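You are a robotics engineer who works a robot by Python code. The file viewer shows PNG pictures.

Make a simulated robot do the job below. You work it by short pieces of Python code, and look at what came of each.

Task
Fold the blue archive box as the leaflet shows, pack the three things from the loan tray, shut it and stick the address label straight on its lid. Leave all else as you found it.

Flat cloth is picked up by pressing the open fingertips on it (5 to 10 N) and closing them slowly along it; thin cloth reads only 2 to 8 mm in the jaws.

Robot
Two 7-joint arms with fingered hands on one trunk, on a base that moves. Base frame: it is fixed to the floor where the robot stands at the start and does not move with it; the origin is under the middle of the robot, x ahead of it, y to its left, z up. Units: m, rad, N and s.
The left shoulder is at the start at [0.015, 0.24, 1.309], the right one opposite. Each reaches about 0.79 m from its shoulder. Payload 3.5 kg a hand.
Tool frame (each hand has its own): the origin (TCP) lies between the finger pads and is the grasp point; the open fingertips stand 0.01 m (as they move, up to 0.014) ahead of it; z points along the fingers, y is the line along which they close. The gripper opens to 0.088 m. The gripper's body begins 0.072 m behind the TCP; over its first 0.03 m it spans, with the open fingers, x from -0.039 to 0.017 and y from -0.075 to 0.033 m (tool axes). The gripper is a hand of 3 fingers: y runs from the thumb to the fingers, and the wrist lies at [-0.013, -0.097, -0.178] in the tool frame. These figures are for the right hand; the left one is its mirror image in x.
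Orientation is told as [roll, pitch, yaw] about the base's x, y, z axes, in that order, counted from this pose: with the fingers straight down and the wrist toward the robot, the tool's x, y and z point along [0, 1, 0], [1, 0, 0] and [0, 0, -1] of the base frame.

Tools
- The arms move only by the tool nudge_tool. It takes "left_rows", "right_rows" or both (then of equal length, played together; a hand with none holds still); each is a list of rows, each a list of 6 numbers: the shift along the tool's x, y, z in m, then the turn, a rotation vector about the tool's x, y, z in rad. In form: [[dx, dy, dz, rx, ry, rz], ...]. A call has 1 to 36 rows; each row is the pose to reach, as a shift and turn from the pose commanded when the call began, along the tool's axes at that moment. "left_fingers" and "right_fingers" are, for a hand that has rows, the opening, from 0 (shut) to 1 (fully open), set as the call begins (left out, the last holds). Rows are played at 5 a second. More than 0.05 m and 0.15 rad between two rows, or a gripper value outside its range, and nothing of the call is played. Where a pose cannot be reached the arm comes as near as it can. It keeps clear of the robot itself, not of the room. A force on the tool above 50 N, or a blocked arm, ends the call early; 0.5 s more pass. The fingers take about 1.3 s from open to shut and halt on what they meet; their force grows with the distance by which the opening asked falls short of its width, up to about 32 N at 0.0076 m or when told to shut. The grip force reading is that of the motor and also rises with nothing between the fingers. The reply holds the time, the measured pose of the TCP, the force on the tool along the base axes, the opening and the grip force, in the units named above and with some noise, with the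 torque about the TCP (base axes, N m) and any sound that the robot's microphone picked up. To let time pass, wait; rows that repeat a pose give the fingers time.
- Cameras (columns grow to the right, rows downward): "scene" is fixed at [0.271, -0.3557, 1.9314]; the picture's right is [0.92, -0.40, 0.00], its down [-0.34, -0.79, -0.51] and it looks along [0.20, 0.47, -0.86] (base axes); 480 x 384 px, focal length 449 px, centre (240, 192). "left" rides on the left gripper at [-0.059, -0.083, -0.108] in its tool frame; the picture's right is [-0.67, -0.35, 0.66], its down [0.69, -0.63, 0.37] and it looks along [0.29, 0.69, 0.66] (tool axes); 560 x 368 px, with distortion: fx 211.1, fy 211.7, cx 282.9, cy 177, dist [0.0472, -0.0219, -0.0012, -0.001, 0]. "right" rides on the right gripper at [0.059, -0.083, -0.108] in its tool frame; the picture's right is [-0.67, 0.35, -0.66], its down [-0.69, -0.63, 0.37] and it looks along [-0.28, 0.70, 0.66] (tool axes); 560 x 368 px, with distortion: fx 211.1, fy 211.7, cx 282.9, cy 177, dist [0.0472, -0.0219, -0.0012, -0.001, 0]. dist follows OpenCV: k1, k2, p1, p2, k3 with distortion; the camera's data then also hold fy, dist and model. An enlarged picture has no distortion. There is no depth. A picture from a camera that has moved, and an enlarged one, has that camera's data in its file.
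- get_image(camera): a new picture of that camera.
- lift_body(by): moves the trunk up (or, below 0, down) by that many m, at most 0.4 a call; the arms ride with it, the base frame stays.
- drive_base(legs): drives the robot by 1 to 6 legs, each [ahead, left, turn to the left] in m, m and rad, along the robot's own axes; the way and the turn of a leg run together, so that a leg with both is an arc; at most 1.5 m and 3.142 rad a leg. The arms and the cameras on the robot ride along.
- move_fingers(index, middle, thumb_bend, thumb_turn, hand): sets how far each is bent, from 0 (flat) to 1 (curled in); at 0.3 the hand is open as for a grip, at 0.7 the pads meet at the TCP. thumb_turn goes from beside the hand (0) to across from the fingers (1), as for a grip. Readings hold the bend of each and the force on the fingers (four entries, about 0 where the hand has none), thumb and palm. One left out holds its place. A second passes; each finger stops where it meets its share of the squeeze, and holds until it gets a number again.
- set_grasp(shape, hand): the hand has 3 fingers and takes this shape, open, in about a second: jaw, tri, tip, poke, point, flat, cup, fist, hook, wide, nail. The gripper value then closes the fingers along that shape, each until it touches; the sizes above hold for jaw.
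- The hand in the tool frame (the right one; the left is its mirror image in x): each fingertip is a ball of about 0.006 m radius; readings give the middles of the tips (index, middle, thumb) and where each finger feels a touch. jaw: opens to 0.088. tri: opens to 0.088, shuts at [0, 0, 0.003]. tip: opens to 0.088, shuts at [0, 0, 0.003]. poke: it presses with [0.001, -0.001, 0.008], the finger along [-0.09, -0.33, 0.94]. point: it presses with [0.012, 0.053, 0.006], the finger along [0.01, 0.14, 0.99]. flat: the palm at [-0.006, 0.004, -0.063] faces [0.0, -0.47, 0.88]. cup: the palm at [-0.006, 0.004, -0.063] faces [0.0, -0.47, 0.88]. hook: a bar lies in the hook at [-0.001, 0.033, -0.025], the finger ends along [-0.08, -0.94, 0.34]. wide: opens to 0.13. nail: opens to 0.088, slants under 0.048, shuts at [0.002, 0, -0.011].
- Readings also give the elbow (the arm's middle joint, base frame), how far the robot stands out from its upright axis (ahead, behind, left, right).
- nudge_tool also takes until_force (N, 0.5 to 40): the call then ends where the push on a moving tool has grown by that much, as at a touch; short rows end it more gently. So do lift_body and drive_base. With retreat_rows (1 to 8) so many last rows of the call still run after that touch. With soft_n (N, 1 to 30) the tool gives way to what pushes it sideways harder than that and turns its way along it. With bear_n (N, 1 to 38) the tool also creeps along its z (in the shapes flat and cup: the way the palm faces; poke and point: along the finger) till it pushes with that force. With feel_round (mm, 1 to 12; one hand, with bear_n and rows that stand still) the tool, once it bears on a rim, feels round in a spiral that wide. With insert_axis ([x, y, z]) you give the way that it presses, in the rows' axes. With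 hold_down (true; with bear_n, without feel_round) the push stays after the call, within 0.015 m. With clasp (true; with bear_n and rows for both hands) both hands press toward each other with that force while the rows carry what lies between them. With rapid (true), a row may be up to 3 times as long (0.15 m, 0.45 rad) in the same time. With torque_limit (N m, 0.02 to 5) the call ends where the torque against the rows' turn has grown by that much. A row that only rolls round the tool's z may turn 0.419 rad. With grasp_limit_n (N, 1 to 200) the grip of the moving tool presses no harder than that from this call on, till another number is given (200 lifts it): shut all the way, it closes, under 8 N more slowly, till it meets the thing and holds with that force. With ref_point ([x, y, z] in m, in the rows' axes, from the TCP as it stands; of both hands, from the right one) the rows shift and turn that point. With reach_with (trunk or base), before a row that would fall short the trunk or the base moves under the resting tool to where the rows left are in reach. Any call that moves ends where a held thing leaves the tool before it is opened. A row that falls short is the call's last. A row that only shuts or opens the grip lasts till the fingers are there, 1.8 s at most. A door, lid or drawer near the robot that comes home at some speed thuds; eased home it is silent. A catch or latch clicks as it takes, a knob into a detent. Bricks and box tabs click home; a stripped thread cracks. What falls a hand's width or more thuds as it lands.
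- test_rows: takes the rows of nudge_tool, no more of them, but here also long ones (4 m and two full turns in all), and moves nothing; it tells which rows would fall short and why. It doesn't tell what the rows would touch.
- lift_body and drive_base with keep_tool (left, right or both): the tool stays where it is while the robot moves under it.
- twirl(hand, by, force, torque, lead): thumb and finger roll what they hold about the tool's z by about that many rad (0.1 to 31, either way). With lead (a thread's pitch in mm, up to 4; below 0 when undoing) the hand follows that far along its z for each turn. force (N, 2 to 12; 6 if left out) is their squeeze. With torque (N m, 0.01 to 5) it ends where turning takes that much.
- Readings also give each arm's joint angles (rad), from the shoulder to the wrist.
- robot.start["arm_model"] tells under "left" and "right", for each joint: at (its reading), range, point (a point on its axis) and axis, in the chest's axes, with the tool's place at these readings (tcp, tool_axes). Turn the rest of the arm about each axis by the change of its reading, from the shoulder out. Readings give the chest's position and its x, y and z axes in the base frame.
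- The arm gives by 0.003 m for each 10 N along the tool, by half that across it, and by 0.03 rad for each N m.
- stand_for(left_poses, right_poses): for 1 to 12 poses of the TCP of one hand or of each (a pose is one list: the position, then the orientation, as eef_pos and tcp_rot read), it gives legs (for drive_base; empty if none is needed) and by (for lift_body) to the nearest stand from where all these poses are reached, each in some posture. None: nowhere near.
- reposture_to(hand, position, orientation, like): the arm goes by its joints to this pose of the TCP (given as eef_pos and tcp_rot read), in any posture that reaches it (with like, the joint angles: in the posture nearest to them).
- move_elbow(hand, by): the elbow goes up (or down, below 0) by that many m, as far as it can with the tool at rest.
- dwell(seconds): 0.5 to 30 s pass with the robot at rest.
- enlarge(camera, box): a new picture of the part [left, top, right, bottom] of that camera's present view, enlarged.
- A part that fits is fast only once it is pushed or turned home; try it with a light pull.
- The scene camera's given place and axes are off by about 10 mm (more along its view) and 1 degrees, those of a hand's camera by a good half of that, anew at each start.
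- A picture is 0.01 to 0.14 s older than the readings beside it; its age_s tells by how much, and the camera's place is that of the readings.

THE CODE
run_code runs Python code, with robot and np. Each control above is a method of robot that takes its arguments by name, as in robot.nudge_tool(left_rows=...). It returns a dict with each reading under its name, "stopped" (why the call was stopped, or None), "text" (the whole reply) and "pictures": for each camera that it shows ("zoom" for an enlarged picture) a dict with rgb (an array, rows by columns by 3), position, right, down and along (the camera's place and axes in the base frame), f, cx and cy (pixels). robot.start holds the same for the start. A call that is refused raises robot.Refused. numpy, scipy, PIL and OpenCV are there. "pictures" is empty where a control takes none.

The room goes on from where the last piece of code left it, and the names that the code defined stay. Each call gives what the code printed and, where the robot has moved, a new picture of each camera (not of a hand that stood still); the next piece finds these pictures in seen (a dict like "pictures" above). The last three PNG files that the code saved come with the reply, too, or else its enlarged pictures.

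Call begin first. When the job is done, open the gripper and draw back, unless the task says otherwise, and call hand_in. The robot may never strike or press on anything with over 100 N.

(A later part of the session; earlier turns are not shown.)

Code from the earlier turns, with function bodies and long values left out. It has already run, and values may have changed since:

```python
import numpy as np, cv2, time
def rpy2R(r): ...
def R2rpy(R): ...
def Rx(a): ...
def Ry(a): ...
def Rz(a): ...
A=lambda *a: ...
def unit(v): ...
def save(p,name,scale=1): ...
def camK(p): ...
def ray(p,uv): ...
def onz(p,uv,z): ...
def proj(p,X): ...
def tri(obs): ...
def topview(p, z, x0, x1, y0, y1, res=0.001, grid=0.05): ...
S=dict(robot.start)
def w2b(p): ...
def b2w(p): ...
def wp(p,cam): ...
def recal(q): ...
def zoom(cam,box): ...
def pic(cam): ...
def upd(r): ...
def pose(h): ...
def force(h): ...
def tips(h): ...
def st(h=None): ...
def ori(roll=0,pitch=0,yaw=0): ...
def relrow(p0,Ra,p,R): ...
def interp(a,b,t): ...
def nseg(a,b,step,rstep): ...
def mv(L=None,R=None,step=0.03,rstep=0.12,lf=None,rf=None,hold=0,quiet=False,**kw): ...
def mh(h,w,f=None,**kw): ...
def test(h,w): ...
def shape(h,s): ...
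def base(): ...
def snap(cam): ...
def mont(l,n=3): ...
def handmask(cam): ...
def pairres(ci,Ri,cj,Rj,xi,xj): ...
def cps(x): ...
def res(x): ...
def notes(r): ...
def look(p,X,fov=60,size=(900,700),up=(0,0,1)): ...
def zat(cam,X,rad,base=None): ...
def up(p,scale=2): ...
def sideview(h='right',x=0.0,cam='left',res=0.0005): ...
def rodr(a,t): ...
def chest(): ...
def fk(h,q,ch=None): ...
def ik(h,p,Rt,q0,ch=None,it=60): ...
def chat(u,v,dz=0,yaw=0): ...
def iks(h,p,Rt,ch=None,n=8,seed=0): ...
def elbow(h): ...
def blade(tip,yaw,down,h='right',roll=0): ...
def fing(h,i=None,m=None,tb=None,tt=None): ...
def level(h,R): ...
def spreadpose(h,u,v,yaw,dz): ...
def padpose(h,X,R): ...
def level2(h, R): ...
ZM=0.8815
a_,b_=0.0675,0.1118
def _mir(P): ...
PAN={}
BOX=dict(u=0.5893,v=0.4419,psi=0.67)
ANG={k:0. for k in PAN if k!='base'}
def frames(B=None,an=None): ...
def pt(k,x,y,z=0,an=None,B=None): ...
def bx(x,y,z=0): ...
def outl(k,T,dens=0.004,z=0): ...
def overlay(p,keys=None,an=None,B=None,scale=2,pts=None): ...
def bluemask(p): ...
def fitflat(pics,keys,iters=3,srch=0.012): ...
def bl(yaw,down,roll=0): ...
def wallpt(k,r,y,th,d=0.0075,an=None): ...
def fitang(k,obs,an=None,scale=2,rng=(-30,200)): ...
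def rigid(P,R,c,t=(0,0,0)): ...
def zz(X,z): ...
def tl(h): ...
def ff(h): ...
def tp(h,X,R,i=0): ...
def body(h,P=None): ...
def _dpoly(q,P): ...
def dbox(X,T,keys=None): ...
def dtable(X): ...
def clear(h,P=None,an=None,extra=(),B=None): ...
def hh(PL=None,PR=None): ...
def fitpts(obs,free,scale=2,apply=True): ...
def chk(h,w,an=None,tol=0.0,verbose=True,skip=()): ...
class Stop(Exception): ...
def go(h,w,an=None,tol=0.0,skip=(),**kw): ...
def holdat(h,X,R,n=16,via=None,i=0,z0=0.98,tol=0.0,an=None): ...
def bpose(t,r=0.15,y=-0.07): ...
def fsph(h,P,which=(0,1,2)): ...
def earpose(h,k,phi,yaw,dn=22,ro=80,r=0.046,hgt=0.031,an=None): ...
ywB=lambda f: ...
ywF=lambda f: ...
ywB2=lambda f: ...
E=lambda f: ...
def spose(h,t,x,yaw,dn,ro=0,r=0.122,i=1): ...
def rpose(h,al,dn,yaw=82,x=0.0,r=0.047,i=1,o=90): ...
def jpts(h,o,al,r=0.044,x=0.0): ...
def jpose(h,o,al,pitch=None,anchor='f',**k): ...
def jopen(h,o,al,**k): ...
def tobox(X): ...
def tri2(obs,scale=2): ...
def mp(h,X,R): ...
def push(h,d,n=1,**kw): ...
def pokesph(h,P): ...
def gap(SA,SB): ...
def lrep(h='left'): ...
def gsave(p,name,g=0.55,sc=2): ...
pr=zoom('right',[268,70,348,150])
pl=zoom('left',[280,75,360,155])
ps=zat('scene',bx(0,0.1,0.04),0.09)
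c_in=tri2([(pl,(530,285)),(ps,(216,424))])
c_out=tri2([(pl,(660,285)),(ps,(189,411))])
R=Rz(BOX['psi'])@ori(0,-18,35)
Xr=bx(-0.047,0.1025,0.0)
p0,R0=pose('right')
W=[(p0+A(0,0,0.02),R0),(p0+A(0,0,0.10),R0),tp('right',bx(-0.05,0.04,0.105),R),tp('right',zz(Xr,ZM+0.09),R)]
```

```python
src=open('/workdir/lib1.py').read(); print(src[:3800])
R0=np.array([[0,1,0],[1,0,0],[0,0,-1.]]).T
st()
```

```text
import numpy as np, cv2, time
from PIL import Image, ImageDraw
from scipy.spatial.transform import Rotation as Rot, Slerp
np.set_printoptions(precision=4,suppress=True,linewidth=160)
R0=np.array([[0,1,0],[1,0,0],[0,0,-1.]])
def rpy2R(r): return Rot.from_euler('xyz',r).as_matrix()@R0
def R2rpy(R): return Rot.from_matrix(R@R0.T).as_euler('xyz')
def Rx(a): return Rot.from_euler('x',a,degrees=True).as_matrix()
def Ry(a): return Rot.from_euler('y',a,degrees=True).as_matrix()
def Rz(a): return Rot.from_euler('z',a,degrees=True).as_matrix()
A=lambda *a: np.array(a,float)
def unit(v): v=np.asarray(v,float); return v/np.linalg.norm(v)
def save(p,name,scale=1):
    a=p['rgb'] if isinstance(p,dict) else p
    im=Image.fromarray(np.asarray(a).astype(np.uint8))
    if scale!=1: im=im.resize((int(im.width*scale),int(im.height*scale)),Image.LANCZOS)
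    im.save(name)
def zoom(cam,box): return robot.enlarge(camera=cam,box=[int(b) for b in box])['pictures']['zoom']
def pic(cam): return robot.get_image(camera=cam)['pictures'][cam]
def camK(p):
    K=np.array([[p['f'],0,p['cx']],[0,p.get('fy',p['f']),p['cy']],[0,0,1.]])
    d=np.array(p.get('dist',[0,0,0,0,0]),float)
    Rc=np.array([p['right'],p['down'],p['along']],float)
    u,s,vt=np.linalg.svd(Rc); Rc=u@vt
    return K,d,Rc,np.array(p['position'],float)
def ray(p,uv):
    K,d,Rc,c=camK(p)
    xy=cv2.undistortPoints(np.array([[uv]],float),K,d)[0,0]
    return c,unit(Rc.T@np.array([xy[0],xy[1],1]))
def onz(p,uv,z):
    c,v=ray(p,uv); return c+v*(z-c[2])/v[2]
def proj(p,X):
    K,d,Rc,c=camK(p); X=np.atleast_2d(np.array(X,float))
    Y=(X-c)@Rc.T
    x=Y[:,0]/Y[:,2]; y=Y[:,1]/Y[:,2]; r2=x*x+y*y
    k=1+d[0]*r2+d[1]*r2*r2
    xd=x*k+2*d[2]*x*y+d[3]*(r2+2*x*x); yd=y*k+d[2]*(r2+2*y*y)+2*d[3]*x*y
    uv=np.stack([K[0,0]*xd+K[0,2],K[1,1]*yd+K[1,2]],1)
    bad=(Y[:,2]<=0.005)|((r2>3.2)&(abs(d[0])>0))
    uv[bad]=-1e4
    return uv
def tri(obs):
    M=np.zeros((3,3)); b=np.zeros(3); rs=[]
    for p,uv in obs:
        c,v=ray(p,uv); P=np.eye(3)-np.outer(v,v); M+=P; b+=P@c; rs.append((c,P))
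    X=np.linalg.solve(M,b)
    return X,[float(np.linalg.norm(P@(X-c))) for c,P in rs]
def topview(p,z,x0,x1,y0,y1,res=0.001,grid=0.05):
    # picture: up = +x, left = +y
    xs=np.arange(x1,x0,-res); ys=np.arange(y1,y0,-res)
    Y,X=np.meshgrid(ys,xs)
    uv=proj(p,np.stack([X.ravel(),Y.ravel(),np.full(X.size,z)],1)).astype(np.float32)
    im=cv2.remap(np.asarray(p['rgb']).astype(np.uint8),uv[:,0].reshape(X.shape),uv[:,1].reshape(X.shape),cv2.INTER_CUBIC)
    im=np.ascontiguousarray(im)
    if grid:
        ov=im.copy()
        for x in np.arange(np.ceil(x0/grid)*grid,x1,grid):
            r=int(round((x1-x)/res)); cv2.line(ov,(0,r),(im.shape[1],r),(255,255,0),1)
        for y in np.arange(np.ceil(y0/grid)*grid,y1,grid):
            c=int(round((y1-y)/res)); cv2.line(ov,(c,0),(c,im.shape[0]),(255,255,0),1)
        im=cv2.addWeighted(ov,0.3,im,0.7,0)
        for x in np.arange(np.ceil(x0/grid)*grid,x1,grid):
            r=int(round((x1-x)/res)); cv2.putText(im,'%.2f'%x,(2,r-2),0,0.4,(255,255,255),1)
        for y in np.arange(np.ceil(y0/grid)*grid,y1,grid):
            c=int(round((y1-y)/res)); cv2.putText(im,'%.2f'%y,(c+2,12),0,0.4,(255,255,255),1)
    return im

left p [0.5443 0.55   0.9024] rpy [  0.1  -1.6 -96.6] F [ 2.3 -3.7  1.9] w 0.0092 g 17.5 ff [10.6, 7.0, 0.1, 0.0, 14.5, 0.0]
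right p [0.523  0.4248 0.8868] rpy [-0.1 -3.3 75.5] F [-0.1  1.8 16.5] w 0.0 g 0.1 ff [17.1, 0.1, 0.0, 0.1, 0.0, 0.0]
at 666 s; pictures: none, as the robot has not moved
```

```python
def hs(h,P=None,kind='jaw'):
    P=P or pose(h); return list(body(h,P).items())+(pokesph(h,P) if kind=='poke' else fsph(h,P))
R=Rz(BOX['psi'])@ori(0,-18,35); Xr=bx(-0.047,0.1025,0.0)
pc,Rc_=pose('right')
W=[(pc+A(0,0,0.02),Rc_),(pc+A(0,0,0.10),Rc_),tp('right',bx(-0.05,0.04,0.105),R),tp('right',zz(Xr,ZM+0.09),R)]
gs=[gap(hs('right',w,'poke'),hs('left')) for w in W+[tp('right',zz(Xr,ZM+0.07),R)]]; print(gs)
if min(gs)[0]>0.004:
    go('right',W,step=0.02)
    st(); print(tobox(tips('right')[0]))
    save(pic('left'),'l.png',2); gsave(zat('scene',bx(0,0.1,0.06),0.1),'s.png')
```

```text
[(0.06, 'knI', 'knI'), (0.072, 'pk3', 'knM'), (0.037, 'pk0', 'knI'), (0.001, 'pk3', 'palm'), (-0.003, 'pk3', 'palm')]
at 666 s; pictures: none, as the robot has not moved
```

```python
for xx in (-0.049,-0.054):
  for yaw in (20,35,50,65):
    for pit in (-18,-26,-32):
        R=Rz(BOX['psi'])@ori(0,pit,yaw); w=tp('right',bx(xx,0.1025,0.073),R)
        print(xx,yaw,pit,gap(hs('right',w,'poke'),hs('left')),clear('right',w,extra=pokesph('right',w)[1:])[0],len(iks('right',*w,n=2)))
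```

```text
-0.049 20 -18 (0.004, 'pk3', 'palm') (0.009, 'pk6', 'sL') 2
-0.049 20 -26 (0.008, 'pk3', 'palm') (0.007, 'pk6', 'sL') 2
-0.049 20 -32 (0.012, 'pk3', 'palm') (0.007, 'pk6', 'sL') 2
-0.049 35 -18 (-0.002, 'pk3', 'palm') (0.009, 'pk6', 'sL') 2
-0.049 35 -26 (0.003, 'pk3', 'palm') (0.008, 'pk6', 'sL') 2
-0.049 35 -32 (0.007, 'pk3', 'palm') (0.007, 'pk6', 'sL') 2
-0.049 50 -18 (-0.004, 'pk3', 'palm') (0.009, 'pk6', 'sL') 2
-0.049 50 -26 (0.001, 'pk3', 'palm') (0.009, 'pk6', 'sL') 2
-0.049 50 -32 (0.005, 'pk3', 'palm') (0.008, 'pk6', 'sL') 2
-0.049 65 -18 (-0.0, 'pk3', 'palm') (0.01, 'pk6', 'sL') 2
-0.049 65 -26 (0.002, 'pk3', 'palm') (0.01, 'pk6', 'sL') 2
-0.049 65 -32 (0.005, 'pk3', 'palm') (0.01, 'pk6', 'sL') 2
-0.054 20 -18 (0.007, 'pk3', 'palm') (0.009, 'pk6', 'sL') 2
-0.054 20 -26 (0.012, 'pk3', 'palm') (0.008, 'pk6', 'sL') 2
-0.054 20 -32 (0.016, 'pk3', 'palm') (0.007, 'pk6', 'sL') 2
-0.054 35 -18 (0.002, 'pk3', 'palm') (0.009, 'pk6', 'sL') 2
-0.054 35 -26 (0.007, 'pk3', 'palm') (0.008, 'pk6', 'sL') 2
-0.054 35 -32 (0.011, 'pk3', 'palm') (0.007, 'pk6', 'sL') 2
-0.054 50 -18 (0.001, 'pk3', 'palm') (0.009, 'pk6', 'sL') 2
-0.054 50 -26 (0.005, 'pk3', 'palm') (0.009, 'pk6', 'sL') 2
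-0.054 50 -32 (0.009, 'pk3', 'palm') (0.008, 'pk6', 'sL') 2
-0.054 65 -18 (0.005, 'pk3', 'palm') (0.01, 'pk6', 'sL') 2
-0.054 65 -26 (0.007, 'pk3', 'palm') (0.01, 'pk6', 'sL') 2
-0.054 65 -32 (0.01, 'pk3', 'palm') (0.01, 'pk6', 'F') 2
at 666 s; pictures: none, as the robot has not moved
```

```python
R=Rz(BOX['psi'])@ori(0,-24,20); Xr=bx(-0.053,0.1025,0.0)
pc,Rc_=pose('right')
W=[(pc+A(0,0,0.02),Rc_),(pc+A(0,0,0.10),Rc_),tp('right',bx(-0.055,0.04,0.105),R),tp('right',bx(-0.062,0.095,0.095),R),tp('right',zz(Xr,ZM+0.084),R)]
gs=[gap(hs('right',w,'poke'),hs('left')) for w in W+[tp('right',zz(Xr,ZM+0.07),R)]]; print(gs)
if min(gs)[0]>0.004:
    go('right',W,step=0.02)
    st(); print(tobox(tips('right')[0]))
    save(pic('left'),'l.png',2); gsave(zat('scene',bx(0,0.1,0.06),0.1),'s.png'); save(pic('right'),'r.png',2)
```

```text
[(0.06, 'knI', 'knI'), (0.072, 'pk3', 'knM'), (0.044, 'pk0', 'knI'), (0.027, 'pk3', 'palm'), (0.012, 'pk3', 'palm'), (0.01, 'pk3', 'palm')]
   right off target by 0.0069 m 0.3 deg
left p [0.5453 0.5516 0.9035] rpy [  0.1  -1.5 -96.5] F [ 0.2 -0.7  3. ] w 0.01 g 18.0 ff [10.2, 6.1, 0.1, 0.0, 15.4, 0.1]
right p [0.5046 0.5513 0.9598] rpy [ -0.3 -24.   13.6] F [0.4 0.4 0.8] w 0.0 g 0.1 ff [0.7, 0.0, 0.0, 0.1, 0.1, 0.0]
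[-0.039   0.105   0.0766]
at 671 s; pictures: scene, right, l.png, s.png, r.png
```

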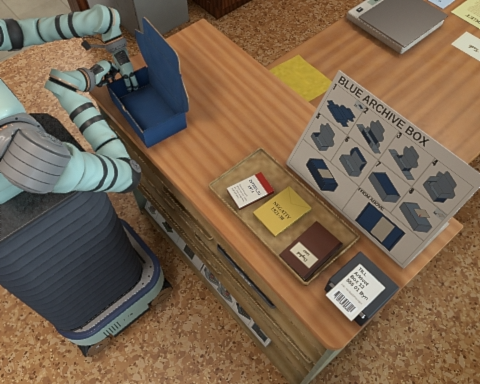

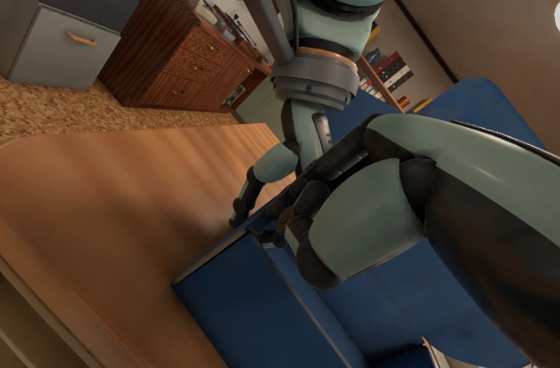

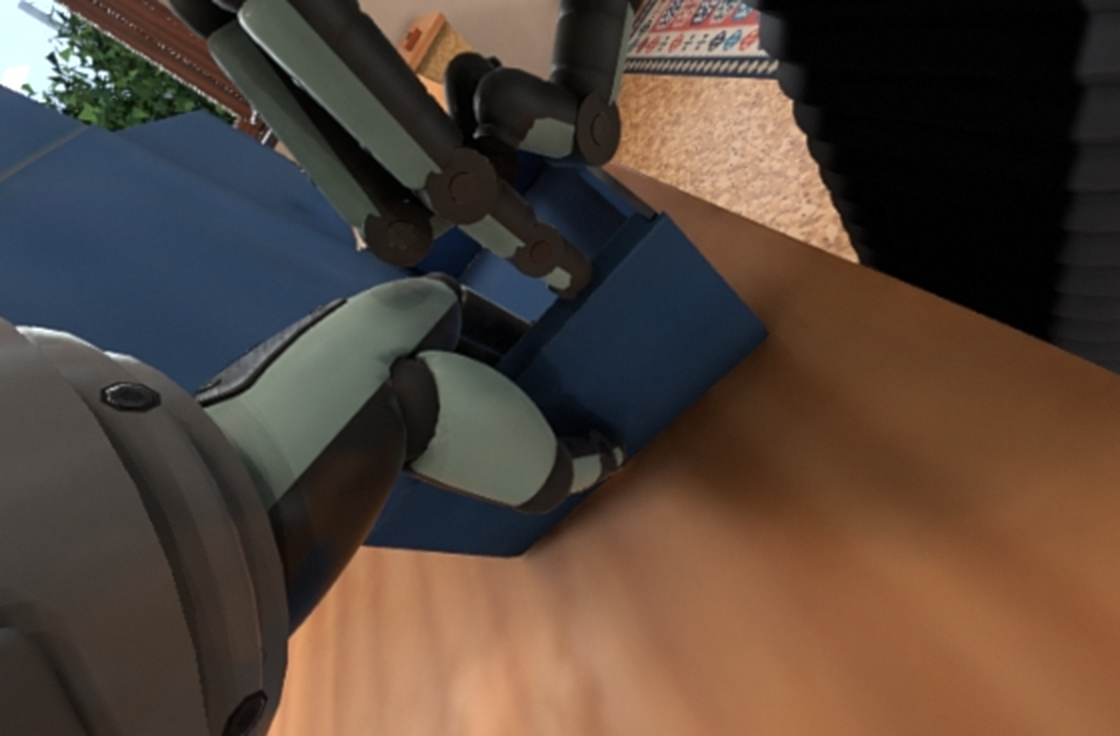

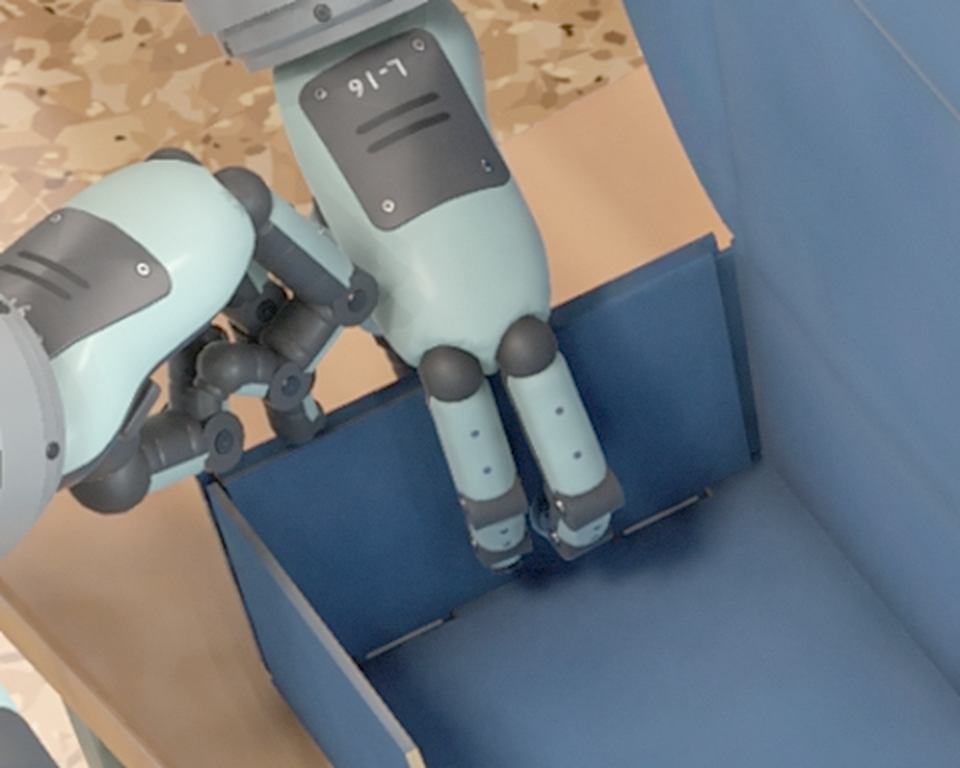

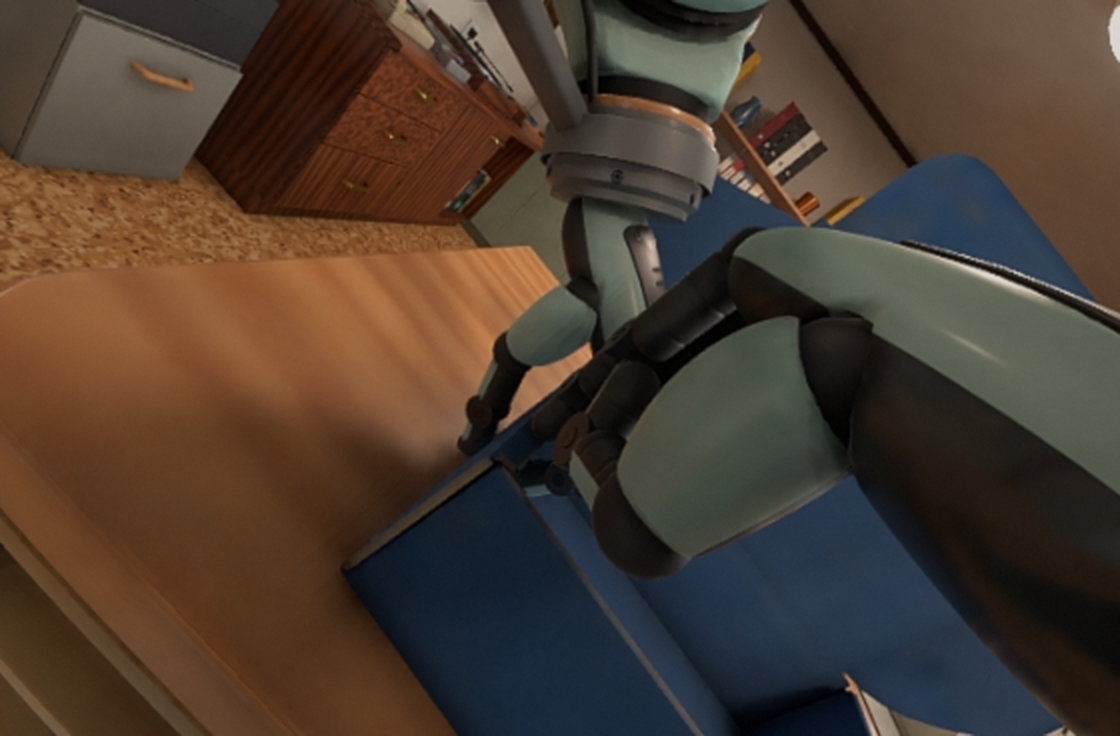

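```python
r=mv(L=(None,None),lf=0,hold=3,grasp_limit_n=6); lrep()
for i in range(9):
    r=push('right',(0,0,-0.0015),1,hold=2); lrep('right')
    if 'click' in r['text'] or force('right')[2]>17: break
lrep()
gsave(zat('scene',bx(0,0.1,0.05),0.09),'s.png')
```

```text
> heard: click, click
[-1.7 -0.2  3.1] [3.3, 2.0, 0.1, 0.1, 4.7, 0.0] 0.0101 [-0.   0.5  0.4] [[-0.005, 0.098, 0.019], [0.01, 0.098, 0.021], [-0.001, 0.116, 0.02]]
[-0.   0.2  1.6] [2.2, 0.0, 0.0, 0.0, 0.0, 0.0] 0.0 [-1.  -0.6  2.7] [[-0.043, 0.105, 0.074], [-0.058, 0.091, 0.11], [-0.059, 0.103, 0.106]]
[0.3 1.3 5.5] [6.1, 0.1, 0.0, 0.0, 0.0, 0.0] 0.0 [-0.1 -0.1  2.1] [[-0.043, 0.105, 0.073], [-0.06, 0.09, 0.109], [-0.061, 0.102, 0.105]]
[-0.9  1.2  8.6] [8.4, 0.0, 0.0, 0.1, 0.0, 0.0] 0.0 [-0.4 -1.5  3.6] [[-0.042, 0.105, 0.073], [-0.06, 0.09, 0.109], [-0.061, 0.102, 0.105]]
[-1.4  0.5 10.7] [10.7, 0.0, 0.0, 0.0, 0.0, 0.0] 0.0 [ 0.1 -1.1  3. ] [[-0.043, 0.105, 0.073], [-0.06, 0.09, 0.109], [-0.061, 0.102, 0.105]]
[-2.4 -1.2 12.6] [13.1, 0.1, 0.0, 0.1, 0.0, 0.0] 0.0 [0.1 0.4 2.7] [[-0.042, 0.105, 0.074], [-0.059, 0.09, 0.11], [-0.061, 0.102, 0.106]]
[-2.2 -0.9 15.3] [15.2, 0.0, 0.0, 0.0, 0.1, 0.1] 0.0 [ 0.  -1.2  1.3] [[-0.042, 0.105, 0.074], [-0.06, 0.09, 0.11], [-0.061, 0.102, 0.105]]
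[-2.2 -0.6 21.1] [20.8, 0.1, 0.0, 0.0, 0.0, 0.0] 0.0 [2.3 0.5 1.5] [[-0.041, 0.106, 0.073], [-0.058, 0.09, 0.109], [-0.06, 0.102, 0.105]]
[2.3 0.5 1.5] [2.8, 1.4, 0.0, 0.0, 4.4, 0.0] 0.0116 [-2.2 -0.6 21.1] [[-0.004, 0.098, 0.019], [0.009, 0.096, 0.019], [-0.001, 0.114, 0.018]]
at 678 s; pictures: scene, s.png
```

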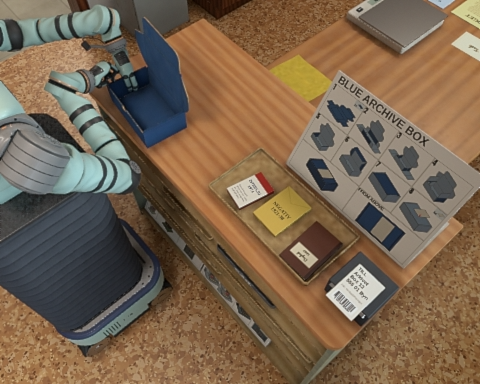

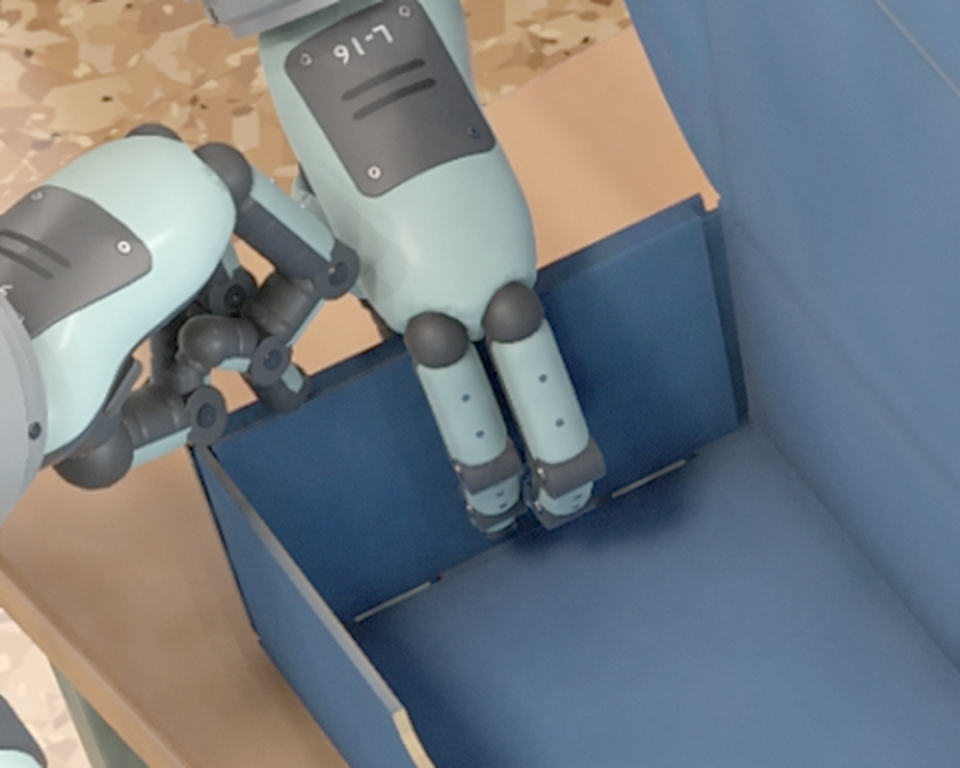

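```python
r=push('right',(0,0,0.03),4,hold=1)
pc,Rc_=pose('right')
go('right',[(pc+A(-0.02,-0.06,0.03),Rc_),(bx(-0.10,-0.12,0.17),Rz(BOX['psi'])@ori(0,-10,40))],step=0.025)
r=mv(L=(None,None),lf=0.35,hold=3,grasp_limit_n=20); lrep()
pc,Rc_=pose('left')
go('left',[(pc+A(0,0,0.07),Rc_),(bx(-0.06,0.15,0.17),Rz(BOX['psi'])@ori(0,-5,-60))],step=0.015)
st()
ANG.update(oL=90,sL=80,iL=100)
Ps={c:pic(c) for c in ('left','right','scene')}
save(overlay(Ps['left'],['base','F','B','oL','oR','lid','dL','dR','tuck']),'l.png'); save(overlay(Ps['right'],['base','F','B','oL','oR','lid','dL','dR','tuck']),'r.png')
ps=zat('scene',bx(0,0,0.08),0.2); gsave(ps,'s.png',0.7)
```

```text
right REACH: right hand would fall short: row 2 (row 2: joint 4 at its end (1 is at the shoulder); short by 0.097 m and 0.227 rad; the last pose is in reach with the trunk moved by -0.25 m; with reach_with the robot looks for a place from which the rows are in reach)
right fingertips at the last pose, as now bent (base frame): [[0.29, 0.453, 1.047], [0.29, 0.438, 1.087], [0.281, 0.447, 1.082]]
right clearance (0.079, 'thb', 'F', 0) NOT OK
Traceback (most recent call last):
  File "code106", line 3, in <module>
    go('right',[(pc+A(-0.02,-0.06,0.03),Rc_),(bx(-0.10,-0.12,0.17),Rz(BOX['psi'])@ori(0,-10,40))],step=0.025)
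    ~~^^^^^^^^^^^^^^^^^^^^^^^^^^^^^^^^^^^^^^^^^^^^^^^^^^^^^^^^^^^^^^^^^^^^^^^^^^^^^^^^^^^^^^^^^^^^^^^^^^^^^^^
Stop: check failed
at 679 s; pictures: scene, right
```

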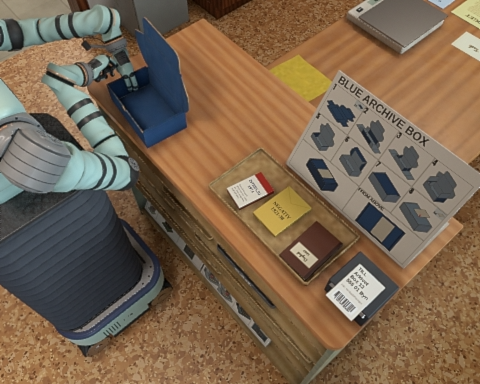

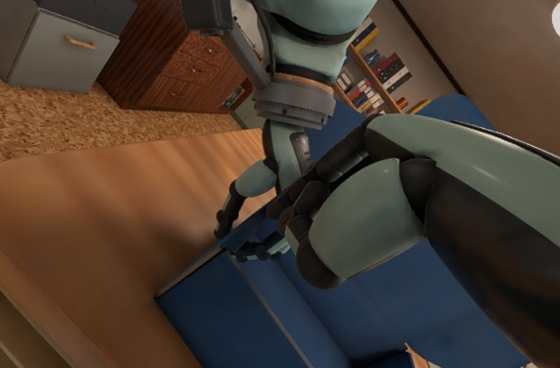

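```python
pc,Rc_=pose('right')
go('right',[(pc+A(-0.005,-0.06,0.02),Rc_),(bx(-0.02,-0.06,0.14),Rz(BOX['psi'])@ori(0,-5,50)),(bx(-0.01,-0.17,0.16),Rz(BOX['psi'])@ori(0,0,70))],step=0.025)
r=mv(L=(None,None),lf=0.35,hold=3,grasp_limit_n=20); lrep()
pc,Rc_=pose('left')
go('left',[(pc+A(0,0,0.07),Rc_),(bx(-0.02,0.16,0.16),Rz(BOX['psi'])@ori(0,0,-75))],step=0.015)
st()
ANG.update(oL=90,sL=80,iL=100)
Ps={c:pic(c) for c in ('left','right','scene')}
save(overlay(Ps['left'],['base','F','B','oL','oR','lid','dL','dR','tuck']),'l.png'); save(overlay(Ps['right'],['base','F','B','oL','oR','lid','dL','dR','tuck']),'r.png')
ps=zat('scene',bx(0,0,0.08),0.2); gsave(ps,'s.png',0.7)
```

```text
right off target by 0.0040 m 0.4 deg
[-0.5  0.2  0. ] [0.0, 0.1, 0.0, 0.1, 0.1, 0.0] 0.0289 [0.1 0.7 0.7] [[-0.007, 0.085, 0.018], [0.008, 0.085, 0.019], [-0.001, 0.129, 0.018]]
left p [0.531  0.607  1.0414] rpy [  0.2  -0.5 -81.7] F [ 0.5 -0.7  0. ] w 0.0289 g 0.2 ff [0.1, 0.0, 0.0, 0.0, 0.0, 0.0]
right p [0.5029 0.2763 1.0377] rpy [-0.1 -0.4 63.2] F [ 0.3 -0.2  0. ] w 0.0 g 0.1 ff [0.1, 0.0, 0.0, 0.0, 0.1, 0.1]
at 688 s; pictures: scene, right, left, l.png, r.png, s.png
```

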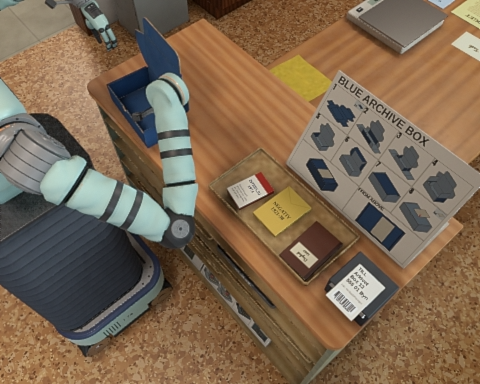

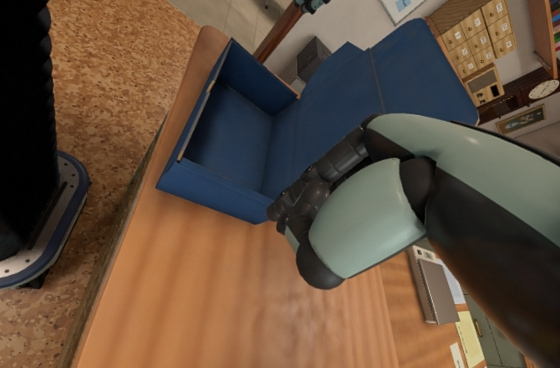

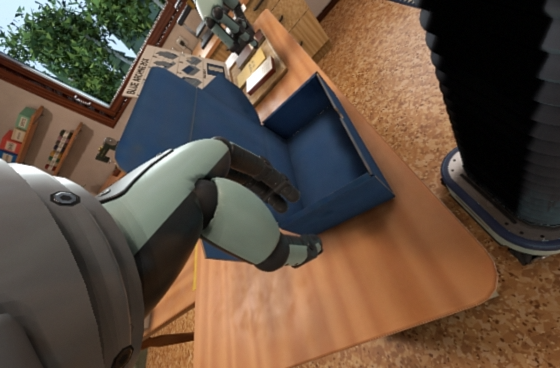

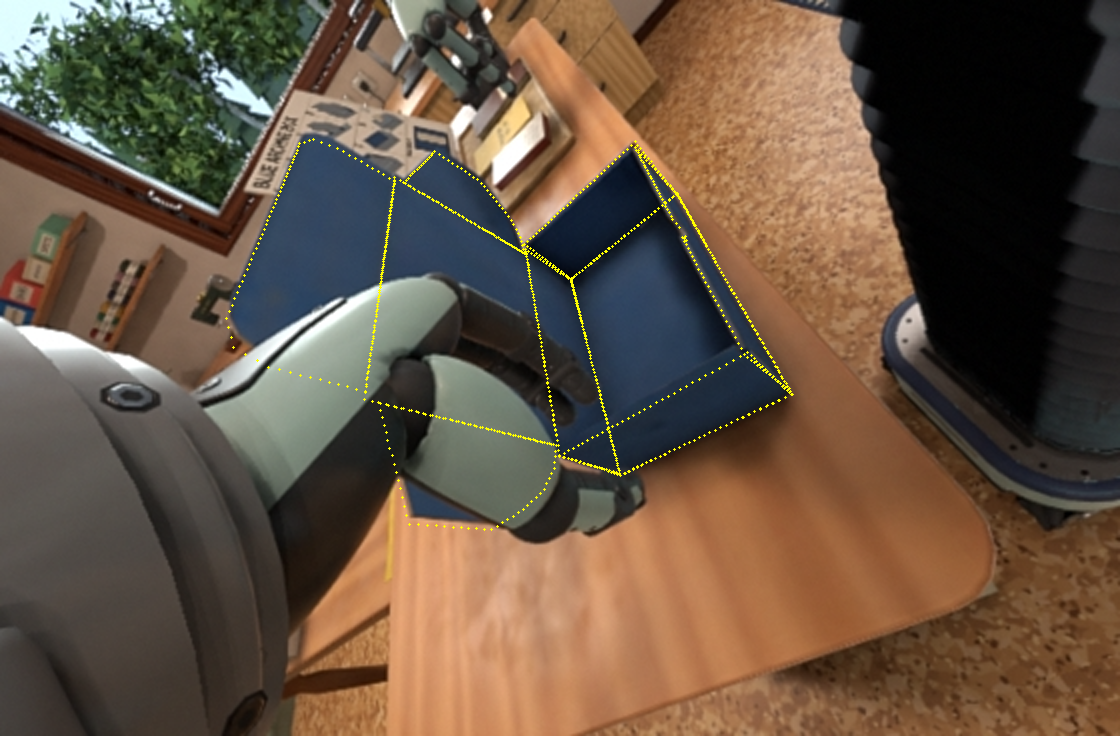

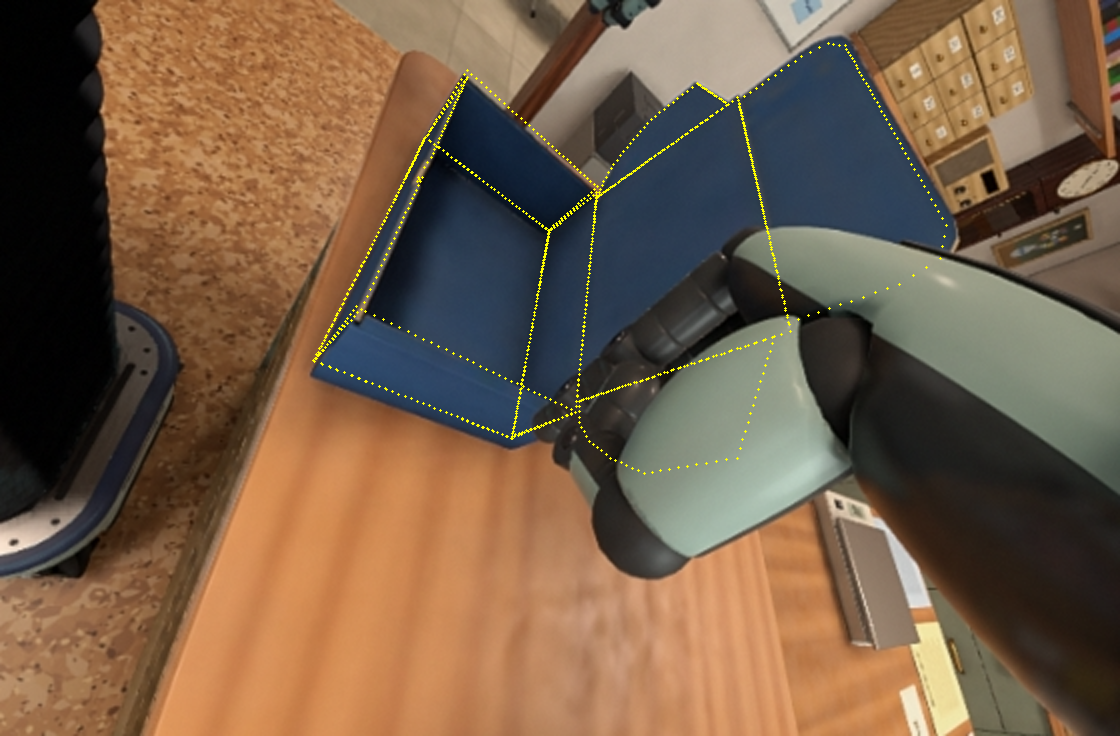

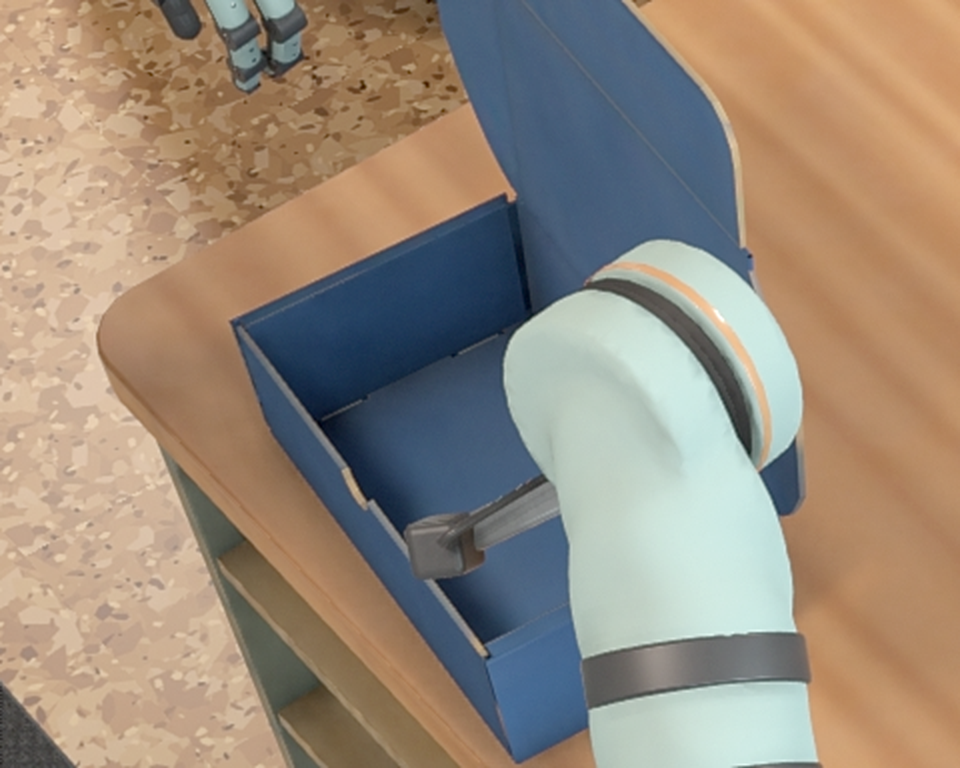

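```python
code8='''
from scipy.optimize import least_squares
from scipy.ndimage import map_coordinates
def gsave(p,name,g=0.55,sc=2):
    q=dict(p); q['rgb']=np.clip((np.asarray(p['rgb']).astype(float)/255)**g*255*1.1,0,255).astype(np.uint8); save(q,name,sc)
def fitedge(pics,free,keys=None,srch=(0.012,0.007,0.004),apply=True,prior=0.02):
    keys=keys or ['F','B','oL','oR','lid','tuck','dL','dR']
    x0=np.array([BOX.get(k,ZM if k=='z' else 0) if k not in ANG else ANG[k] for k in free],float); sc=np.array([0.001 if k in ('u','v','z') else 0.5 for k in free]); x=x0.copy()
    def un(x):
        B=dict(BOX); an={}
        for k,v in zip(free,x): (an if k in ANG else B)[k]=float(v)
        return B,an
    ms=[bluemask(p) for p in pics]
    for sr in srch:
        T=frames(*un(x)); obs=[]
        for ip,(p,m) in enumerate(zip(pics,ms)):
            for k in keys:
                P=np.array(PAN[k][2]); R_,t_=T[k]; ar=np.sign(np.sum(P[:,0]*np.roll(P[:,1],-1)-P[:,1]*np.roll(P[:,0],-1)))
                zf=0.0013*np.sign((p['position']-t_)@R_[:,2])
                for i in range(len(P)):
                    a,b=P[i],P[(i+1)%len(P)]; L=np.linalg.norm(b-a)
                    if L<0.015: continue
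                    e=(b-a)/L; n=A(e[1],-e[0])*ar
                    for f in np.linspace(0.15,0.85,max(2,int(L/0.01))):
                        c=a+(b-a)*f; X=np.array([t_+R_@A(*q,zf) for q in (c,c+e*0.002,c+n*0.002)]); uv=proj(p,X)
                        if uv.min()<-999: continue
                        d=unit(uv[1]-uv[0]); nn=A(d[1],-d[0]); s_=nn@(uv[2]-uv[0]); ppm=p['f']/((X[0]-p['position'])@p['along'])
                        if abs(s_)<0.002*ppm*0.12: continue
                        nn*=np.sign(s_); ss=np.linspace(-1,1,41)*max(sr*ppm,2.5); U=uv[0]+ss[:,None]*nn
                        if U.min()<1 or U[:,0].max()>m.shape[1]-2 or U[:,1].max()>m.shape[0]-2: continue
                        val=map_coordinates(m,[U[:,1],U[:,0]],order=1); vi,vo=val[:4].mean(),val[-4:].mean()
                        if vi<0.15 or vo>-0.04: continue
                        j=np.argmax(val<(vi*0.4+vo*0.6)); obs.append((ip,k,A(*c,zf),nn,U[j],ppm))
        def rs(x):
            T=frames(*un(x)); o=np.zeros(len(obs))
            for ip,p in enumerate(pics):
                ix=[i for i,q in enumerate(obs) if q[0]==ip]
                if not ix: continue
                uv=proj(p,np.array([T[obs[i][1]][1]+T[obs[i][1]][0]@obs[i][2] for i in ix]))
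                o[ix]=[(w-obs[i][4])@obs[i][3]/obs[i][5]*1000 for w,i in zip(uv,ix)]
            return np.r_[o,(x-x0)/sc*prior]
        s=least_squares(rs,x,x_scale=sc,loss='cauchy',f_scale=1.0); x=s.x
    cnt={k:(sum(q[1]==k for q in obs),round(float(np.median([r for r,q in zip(s.fun,obs) if q[1]==k] or [0])),1)) for k in keys}
    print('fitedge',{k:round(float(v),4 if k in ('u','v','z') else 1) for k,v in zip(free,x)},'med mm %.2f'%np.median(abs(s.fun[:len(obs)])),cnt)
    if apply: B,an=un(x); BOX.update(B); ANG.update(an)
def hs(h,P=None,kind='jaw'):
    P=P or pose(h); return list(body(h,P).items())+(pokesph(h,P) if kind=='poke' else fsph(h,P))
KEYS=['F','B','oL','oR','lid','tuck','dL','dR']
'''
open('/workdir/lib8.py','w').write(code8); exec(compile(code8,'/workdir/lib8.py','exec'))
print({k:PAN[k] for k in ('base','F','B','lid','tuck')})
pics=[Ps['left'],Ps['right'],ps]
fitedge(pics,['u','v','psi','F','B','lid','tuck','dL','dR'])
save(overlay(Ps['left'],KEYS),'l.png'); save(overlay(Ps['right'],KEYS),'r.png'); save(overlay(ps,KEYS),'s.png')
```

```text
{'base': (None, None, [(-0.0675, -0.1118), (0.0675, -0.1118), (0.0675, 0.1118), (-0.0675, 0.1118)]), 'F': ('base', ((-0.0675, 0), (0, 1)), [(-0.0675, -0.11), (-0.1345, -0.11), (-0.1345, -0.01), (-0.127, -0.007), (-0.124, 0), (-0.127, 0.007), (-0.1345, 0.01), (-0.1345, 0.11), (-0.0675, 0.11)]), 'B': ('base', ((0.0675, 0), (0, -1)), [(0.0675, -0.11), (0.134, -0.11), (0.134, 0.11), (0.0675, 0.11)]), 'lid': ('B', ((0.134, 0), (0, -1)), [(0.134, -0.1025), (0.263, -0.1025), (0.263, 0.1025), (0.134, 0.1025)]), 'tuck': ('lid', ((0.263, 0), (0, -1)), [(0.263, -0.0975), (0.304, -0.0975), (0.318, -0.092), (0.324, -0.078), (0.324, 0.078), (0.318, 0.092), (0.304, 0.0975), (0.263, 0.0975)])}
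fitedge {'u': 0.533, 'v': 0.4426, 'psi': -6.5, 'F': 89.7, 'B': 86.0, 'lid': -0.1, 'tuck': 0.7, 'dL': 2.2, 'dR': 12.8} med mm 0.66 {'F': (27, 0.2), 'B': (4, -1.0), 'oL': (37, -0.7), 'oR': (20, 0.4), 'lid': (0, 0.0), 'tuck': (57, -0.7), 'dL': (25, 0.0), 'dR': (22, -0.1)}
at 688 s; pictures: l.png, r.png, s.png
```

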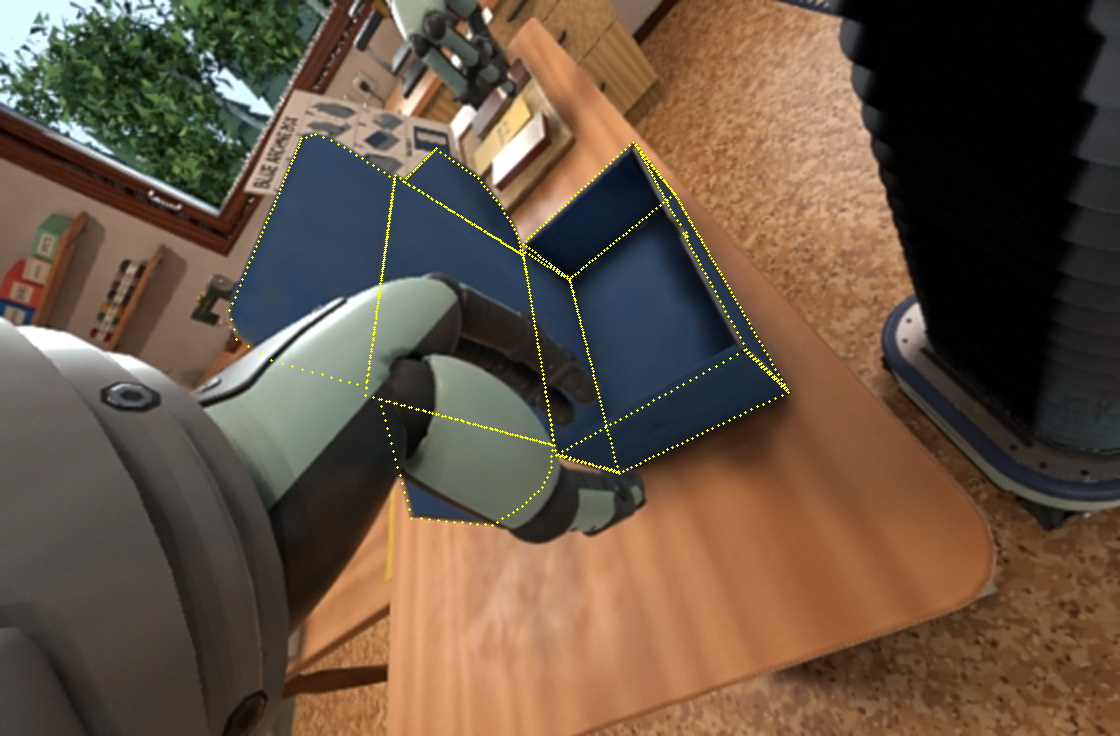

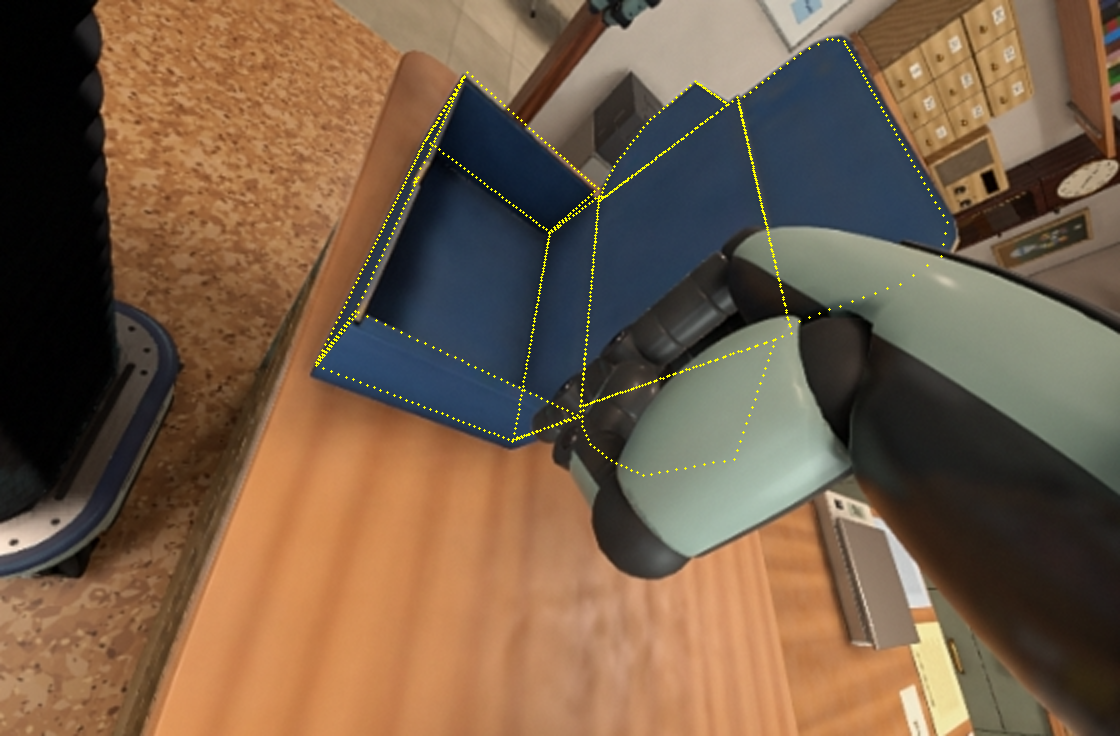

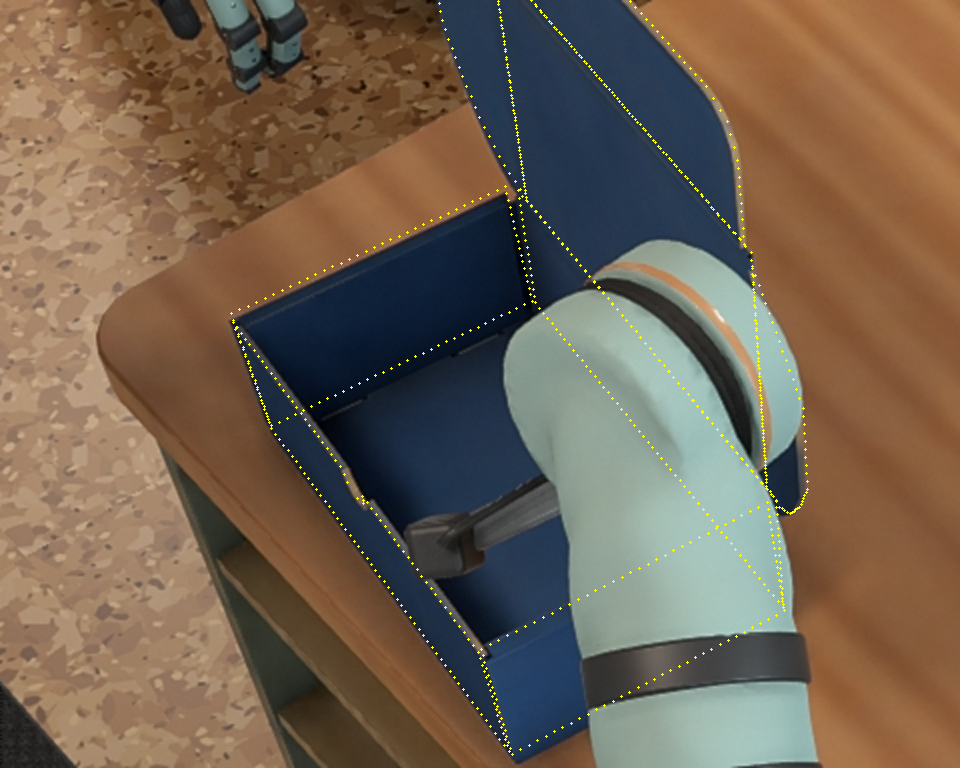

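```python
for s,n in ((1,'L'),(-1,'R')):
    m=(lambda P:P) if s>0 else _mir
    PAN['o'+n]=('base',((0,s*b_),(s,0)),m([(-.067,b_),(-.067,.178),(.067,.178),(.067,b_)]))
    PAN['s'+n]=('o'+n,((0,s*.178),(s,0)),m([(-.063,.178),(-.063,.1842),(.063,.1842),(.063,.178)]))
    PAN['i'+n]=('s'+n,((0,s*.1842),(s,0)),m([(-.063,.1842),(-.0605,.249),(.0605,.249),(.063,.1842)]))
ANG.update(sL=90,iL=90,sR=90,iR=90)
fitedge(pics,['u','v','psi','F','B','lid','tuck','dL','dR'])
def tuckpose(lam,beta,pitch,d=0.03,y=0.04,yaw=0):
    an={'lid':90-ANG['B']-lam,'tuck':beta}
    X=pt('tuck',0.263+d,y,0,an); R=Rz(BOX['psi'])@ori(0,pitch,0)@np.eye(3)
    if yaw: R=Rz(yaw)@R
    return (X-R@A(0,0,0.003),R),an
Rh=Rz(BOX['psi'])@ori(0,-3,82); Xh=bx(-0.005,-0.04,0); Ph=tp('right',zz(Xh,0.889),Rh)
print('hold',clear('right',Ph,extra=pokesph('right',Ph)[2:]))
path=[(4,0,0),(4,0,-15),(8,12,-35),(15,35,-50),(25,70,-60),(30,100,-65),(30,120,-68),(30,132,-72)]
q=S['left_joints'] if 'left_joints' in S else None
print([k for k in S])
for a in path:
    P,an=tuckpose(*a); so=iks('left',*P,n=3)
    print(a,np.round(tobox(P[0]),3),clear('left',P,an)[:2],gap(hs('left',P),hs('right',Ph,'poke')),[(round(s[0],2),np.round(s[2],2).tolist()) for s in so[:1]])
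print(test('left',[(tuckpose(*path[0])[0][0]+A(0,0,0.07),tuckpose(*path[0])[0][1])]+[tuckpose(*a)[0] for a in path])[:500])
```

```text
fitedge {'u': 0.5331, 'v': 0.4431, 'psi': -6.6, 'F': 89.5, 'B': 86.0, 'lid': -0.2, 'tuck': 0.8, 'dL': 2.9, 'dR': 12.4} med mm 0.64 {'F': (27, 0.1), 'B': (5, -0.8), 'oL': (49, -0.6), 'oR': (19, -1.5), 'lid': (0, 0.0), 'tuck': (57, -0.8), 'dL': (23, 0.1), 'dR': (22, -0.2)}
hold [(0.003, 'flange', 'sR'), (0.019, 'pk6', 'base'), (0.02, 'pk7', 'iR')]
['stopped', 'text', 'time', 'left_eef_pos', 'left_tcp_rot', 'left_ft_force', 'left_moment', 'left_width', 'left_grasp_force', 'left_shape', 'left_bend', 'left_finger forces', 'left_fingertips', 'left_joint angles', 'left_elbow', 'right_eef_pos', 'right_tcp_rot', 'right_ft_force', 'right_moment', 'right_width', 'right_grasp_force', 'right_shape', 'right_bend', 'right_finger forces', 'right_fingertips', 'right_joint angles', 'right_elbow', 'trunk travel left (down, up)', 'robot x, y, heading', 'stands out', 'chest position', 'chest axes', 'pictures', 'arm_model', "right joints allow a turn about the tool's z of", "left joints allow a turn about the tool's z of", 'right hand out of reach, approached as far as the arm can', 'left_mean force', 'right_mean force', 'left_touch', 'stopped in row 6 (left hand)', 'left_still pressing with', 'stopped in row 8 (left hand)', 'stopped in row 7 (left hand)', 'stopped in row 9 (left hand)', 'stopped in row 8 (right hand)', 'right_touch', 'stopped in row 14 (left hand)', 'left hand out of reach, approached as far as the arm can', 'stopped in row 9 (right hand)', 'heard', 'stopped in row 6 (right hand)']
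(4, 0, 0) [0.083 0.04  0.228] [(0.029, 'thb', 'tuck'), (0.035, 'knI', 'tuck')] (0.128, 'cam', 'wrist') [(np.float64(0.62), [0.46, 0.76, 1.19])]
(4, 0, -15) [0.082 0.04  0.228] [(0.033, 'knI', 'tuck'), (0.033, 'knM', 'tuck')] (0.11, 'cam', 'wrist') [(np.float64(0.45), [0.43, 0.72, 1.08])]
(8, 12, -35) [0.086 0.04  0.226] [(0.033, 'knI', 'tuck'), (0.033, 'knM', 'tuck')] (0.086, 'cam', 'wrist') [(np.float64(0.32), [0.39, 0.74, 1.04])]
(15, 35, -50) [0.093 0.04  0.221] [(0.033, 'knI', 'tuck'), (0.033, 'knM', 'tuck')] (0.068, 'cam', 'wrist') [(np.float64(0.34), [0.35, 0.74, 1.0])]
(25, 70, -60) [0.103 0.04  0.206] [(0.033, 'knI', 'tuck'), (0.033, 'knM', 'tuck')] (0.058, 'cam', 'wrist') [(np.float64(0.44), [0.31, 0.74, 0.98])]
(30, 100, -65) [0.106 0.04  0.19 ] [(0.027, 'thb', 'tuck'), (0.038, 'knI', 'tuck')] (0.038, 'cam', 'palm') [(np.float64(0.52), [0.29, 0.73, 0.96])]
(30, 120, -68) [0.104 0.04  0.179] [(0.025, 'thb', 'tuck'), (0.037, 'wrist0', 'F')] (0.025, 'cam', 'palm') [(np.float64(0.57), [0.27, 0.72, 0.95])]
(30, 132, -72) [0.104 0.04  0.173] [(0.021, 'wrist0', 'F'), (0.022, 'wrist', 'F')] (0.014, 'cam', 'palm') [(np.float64(0.62), [0.28, 0.73, 0.96])]
every row is in reach
left fingertips at the last pose, as now bent (base frame): [[0.472, 0.645, 1.072], [0.469, 0.659, 1.072], [0.456, 0.647, 1.032]]
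at 688 s; pictures: scene
```

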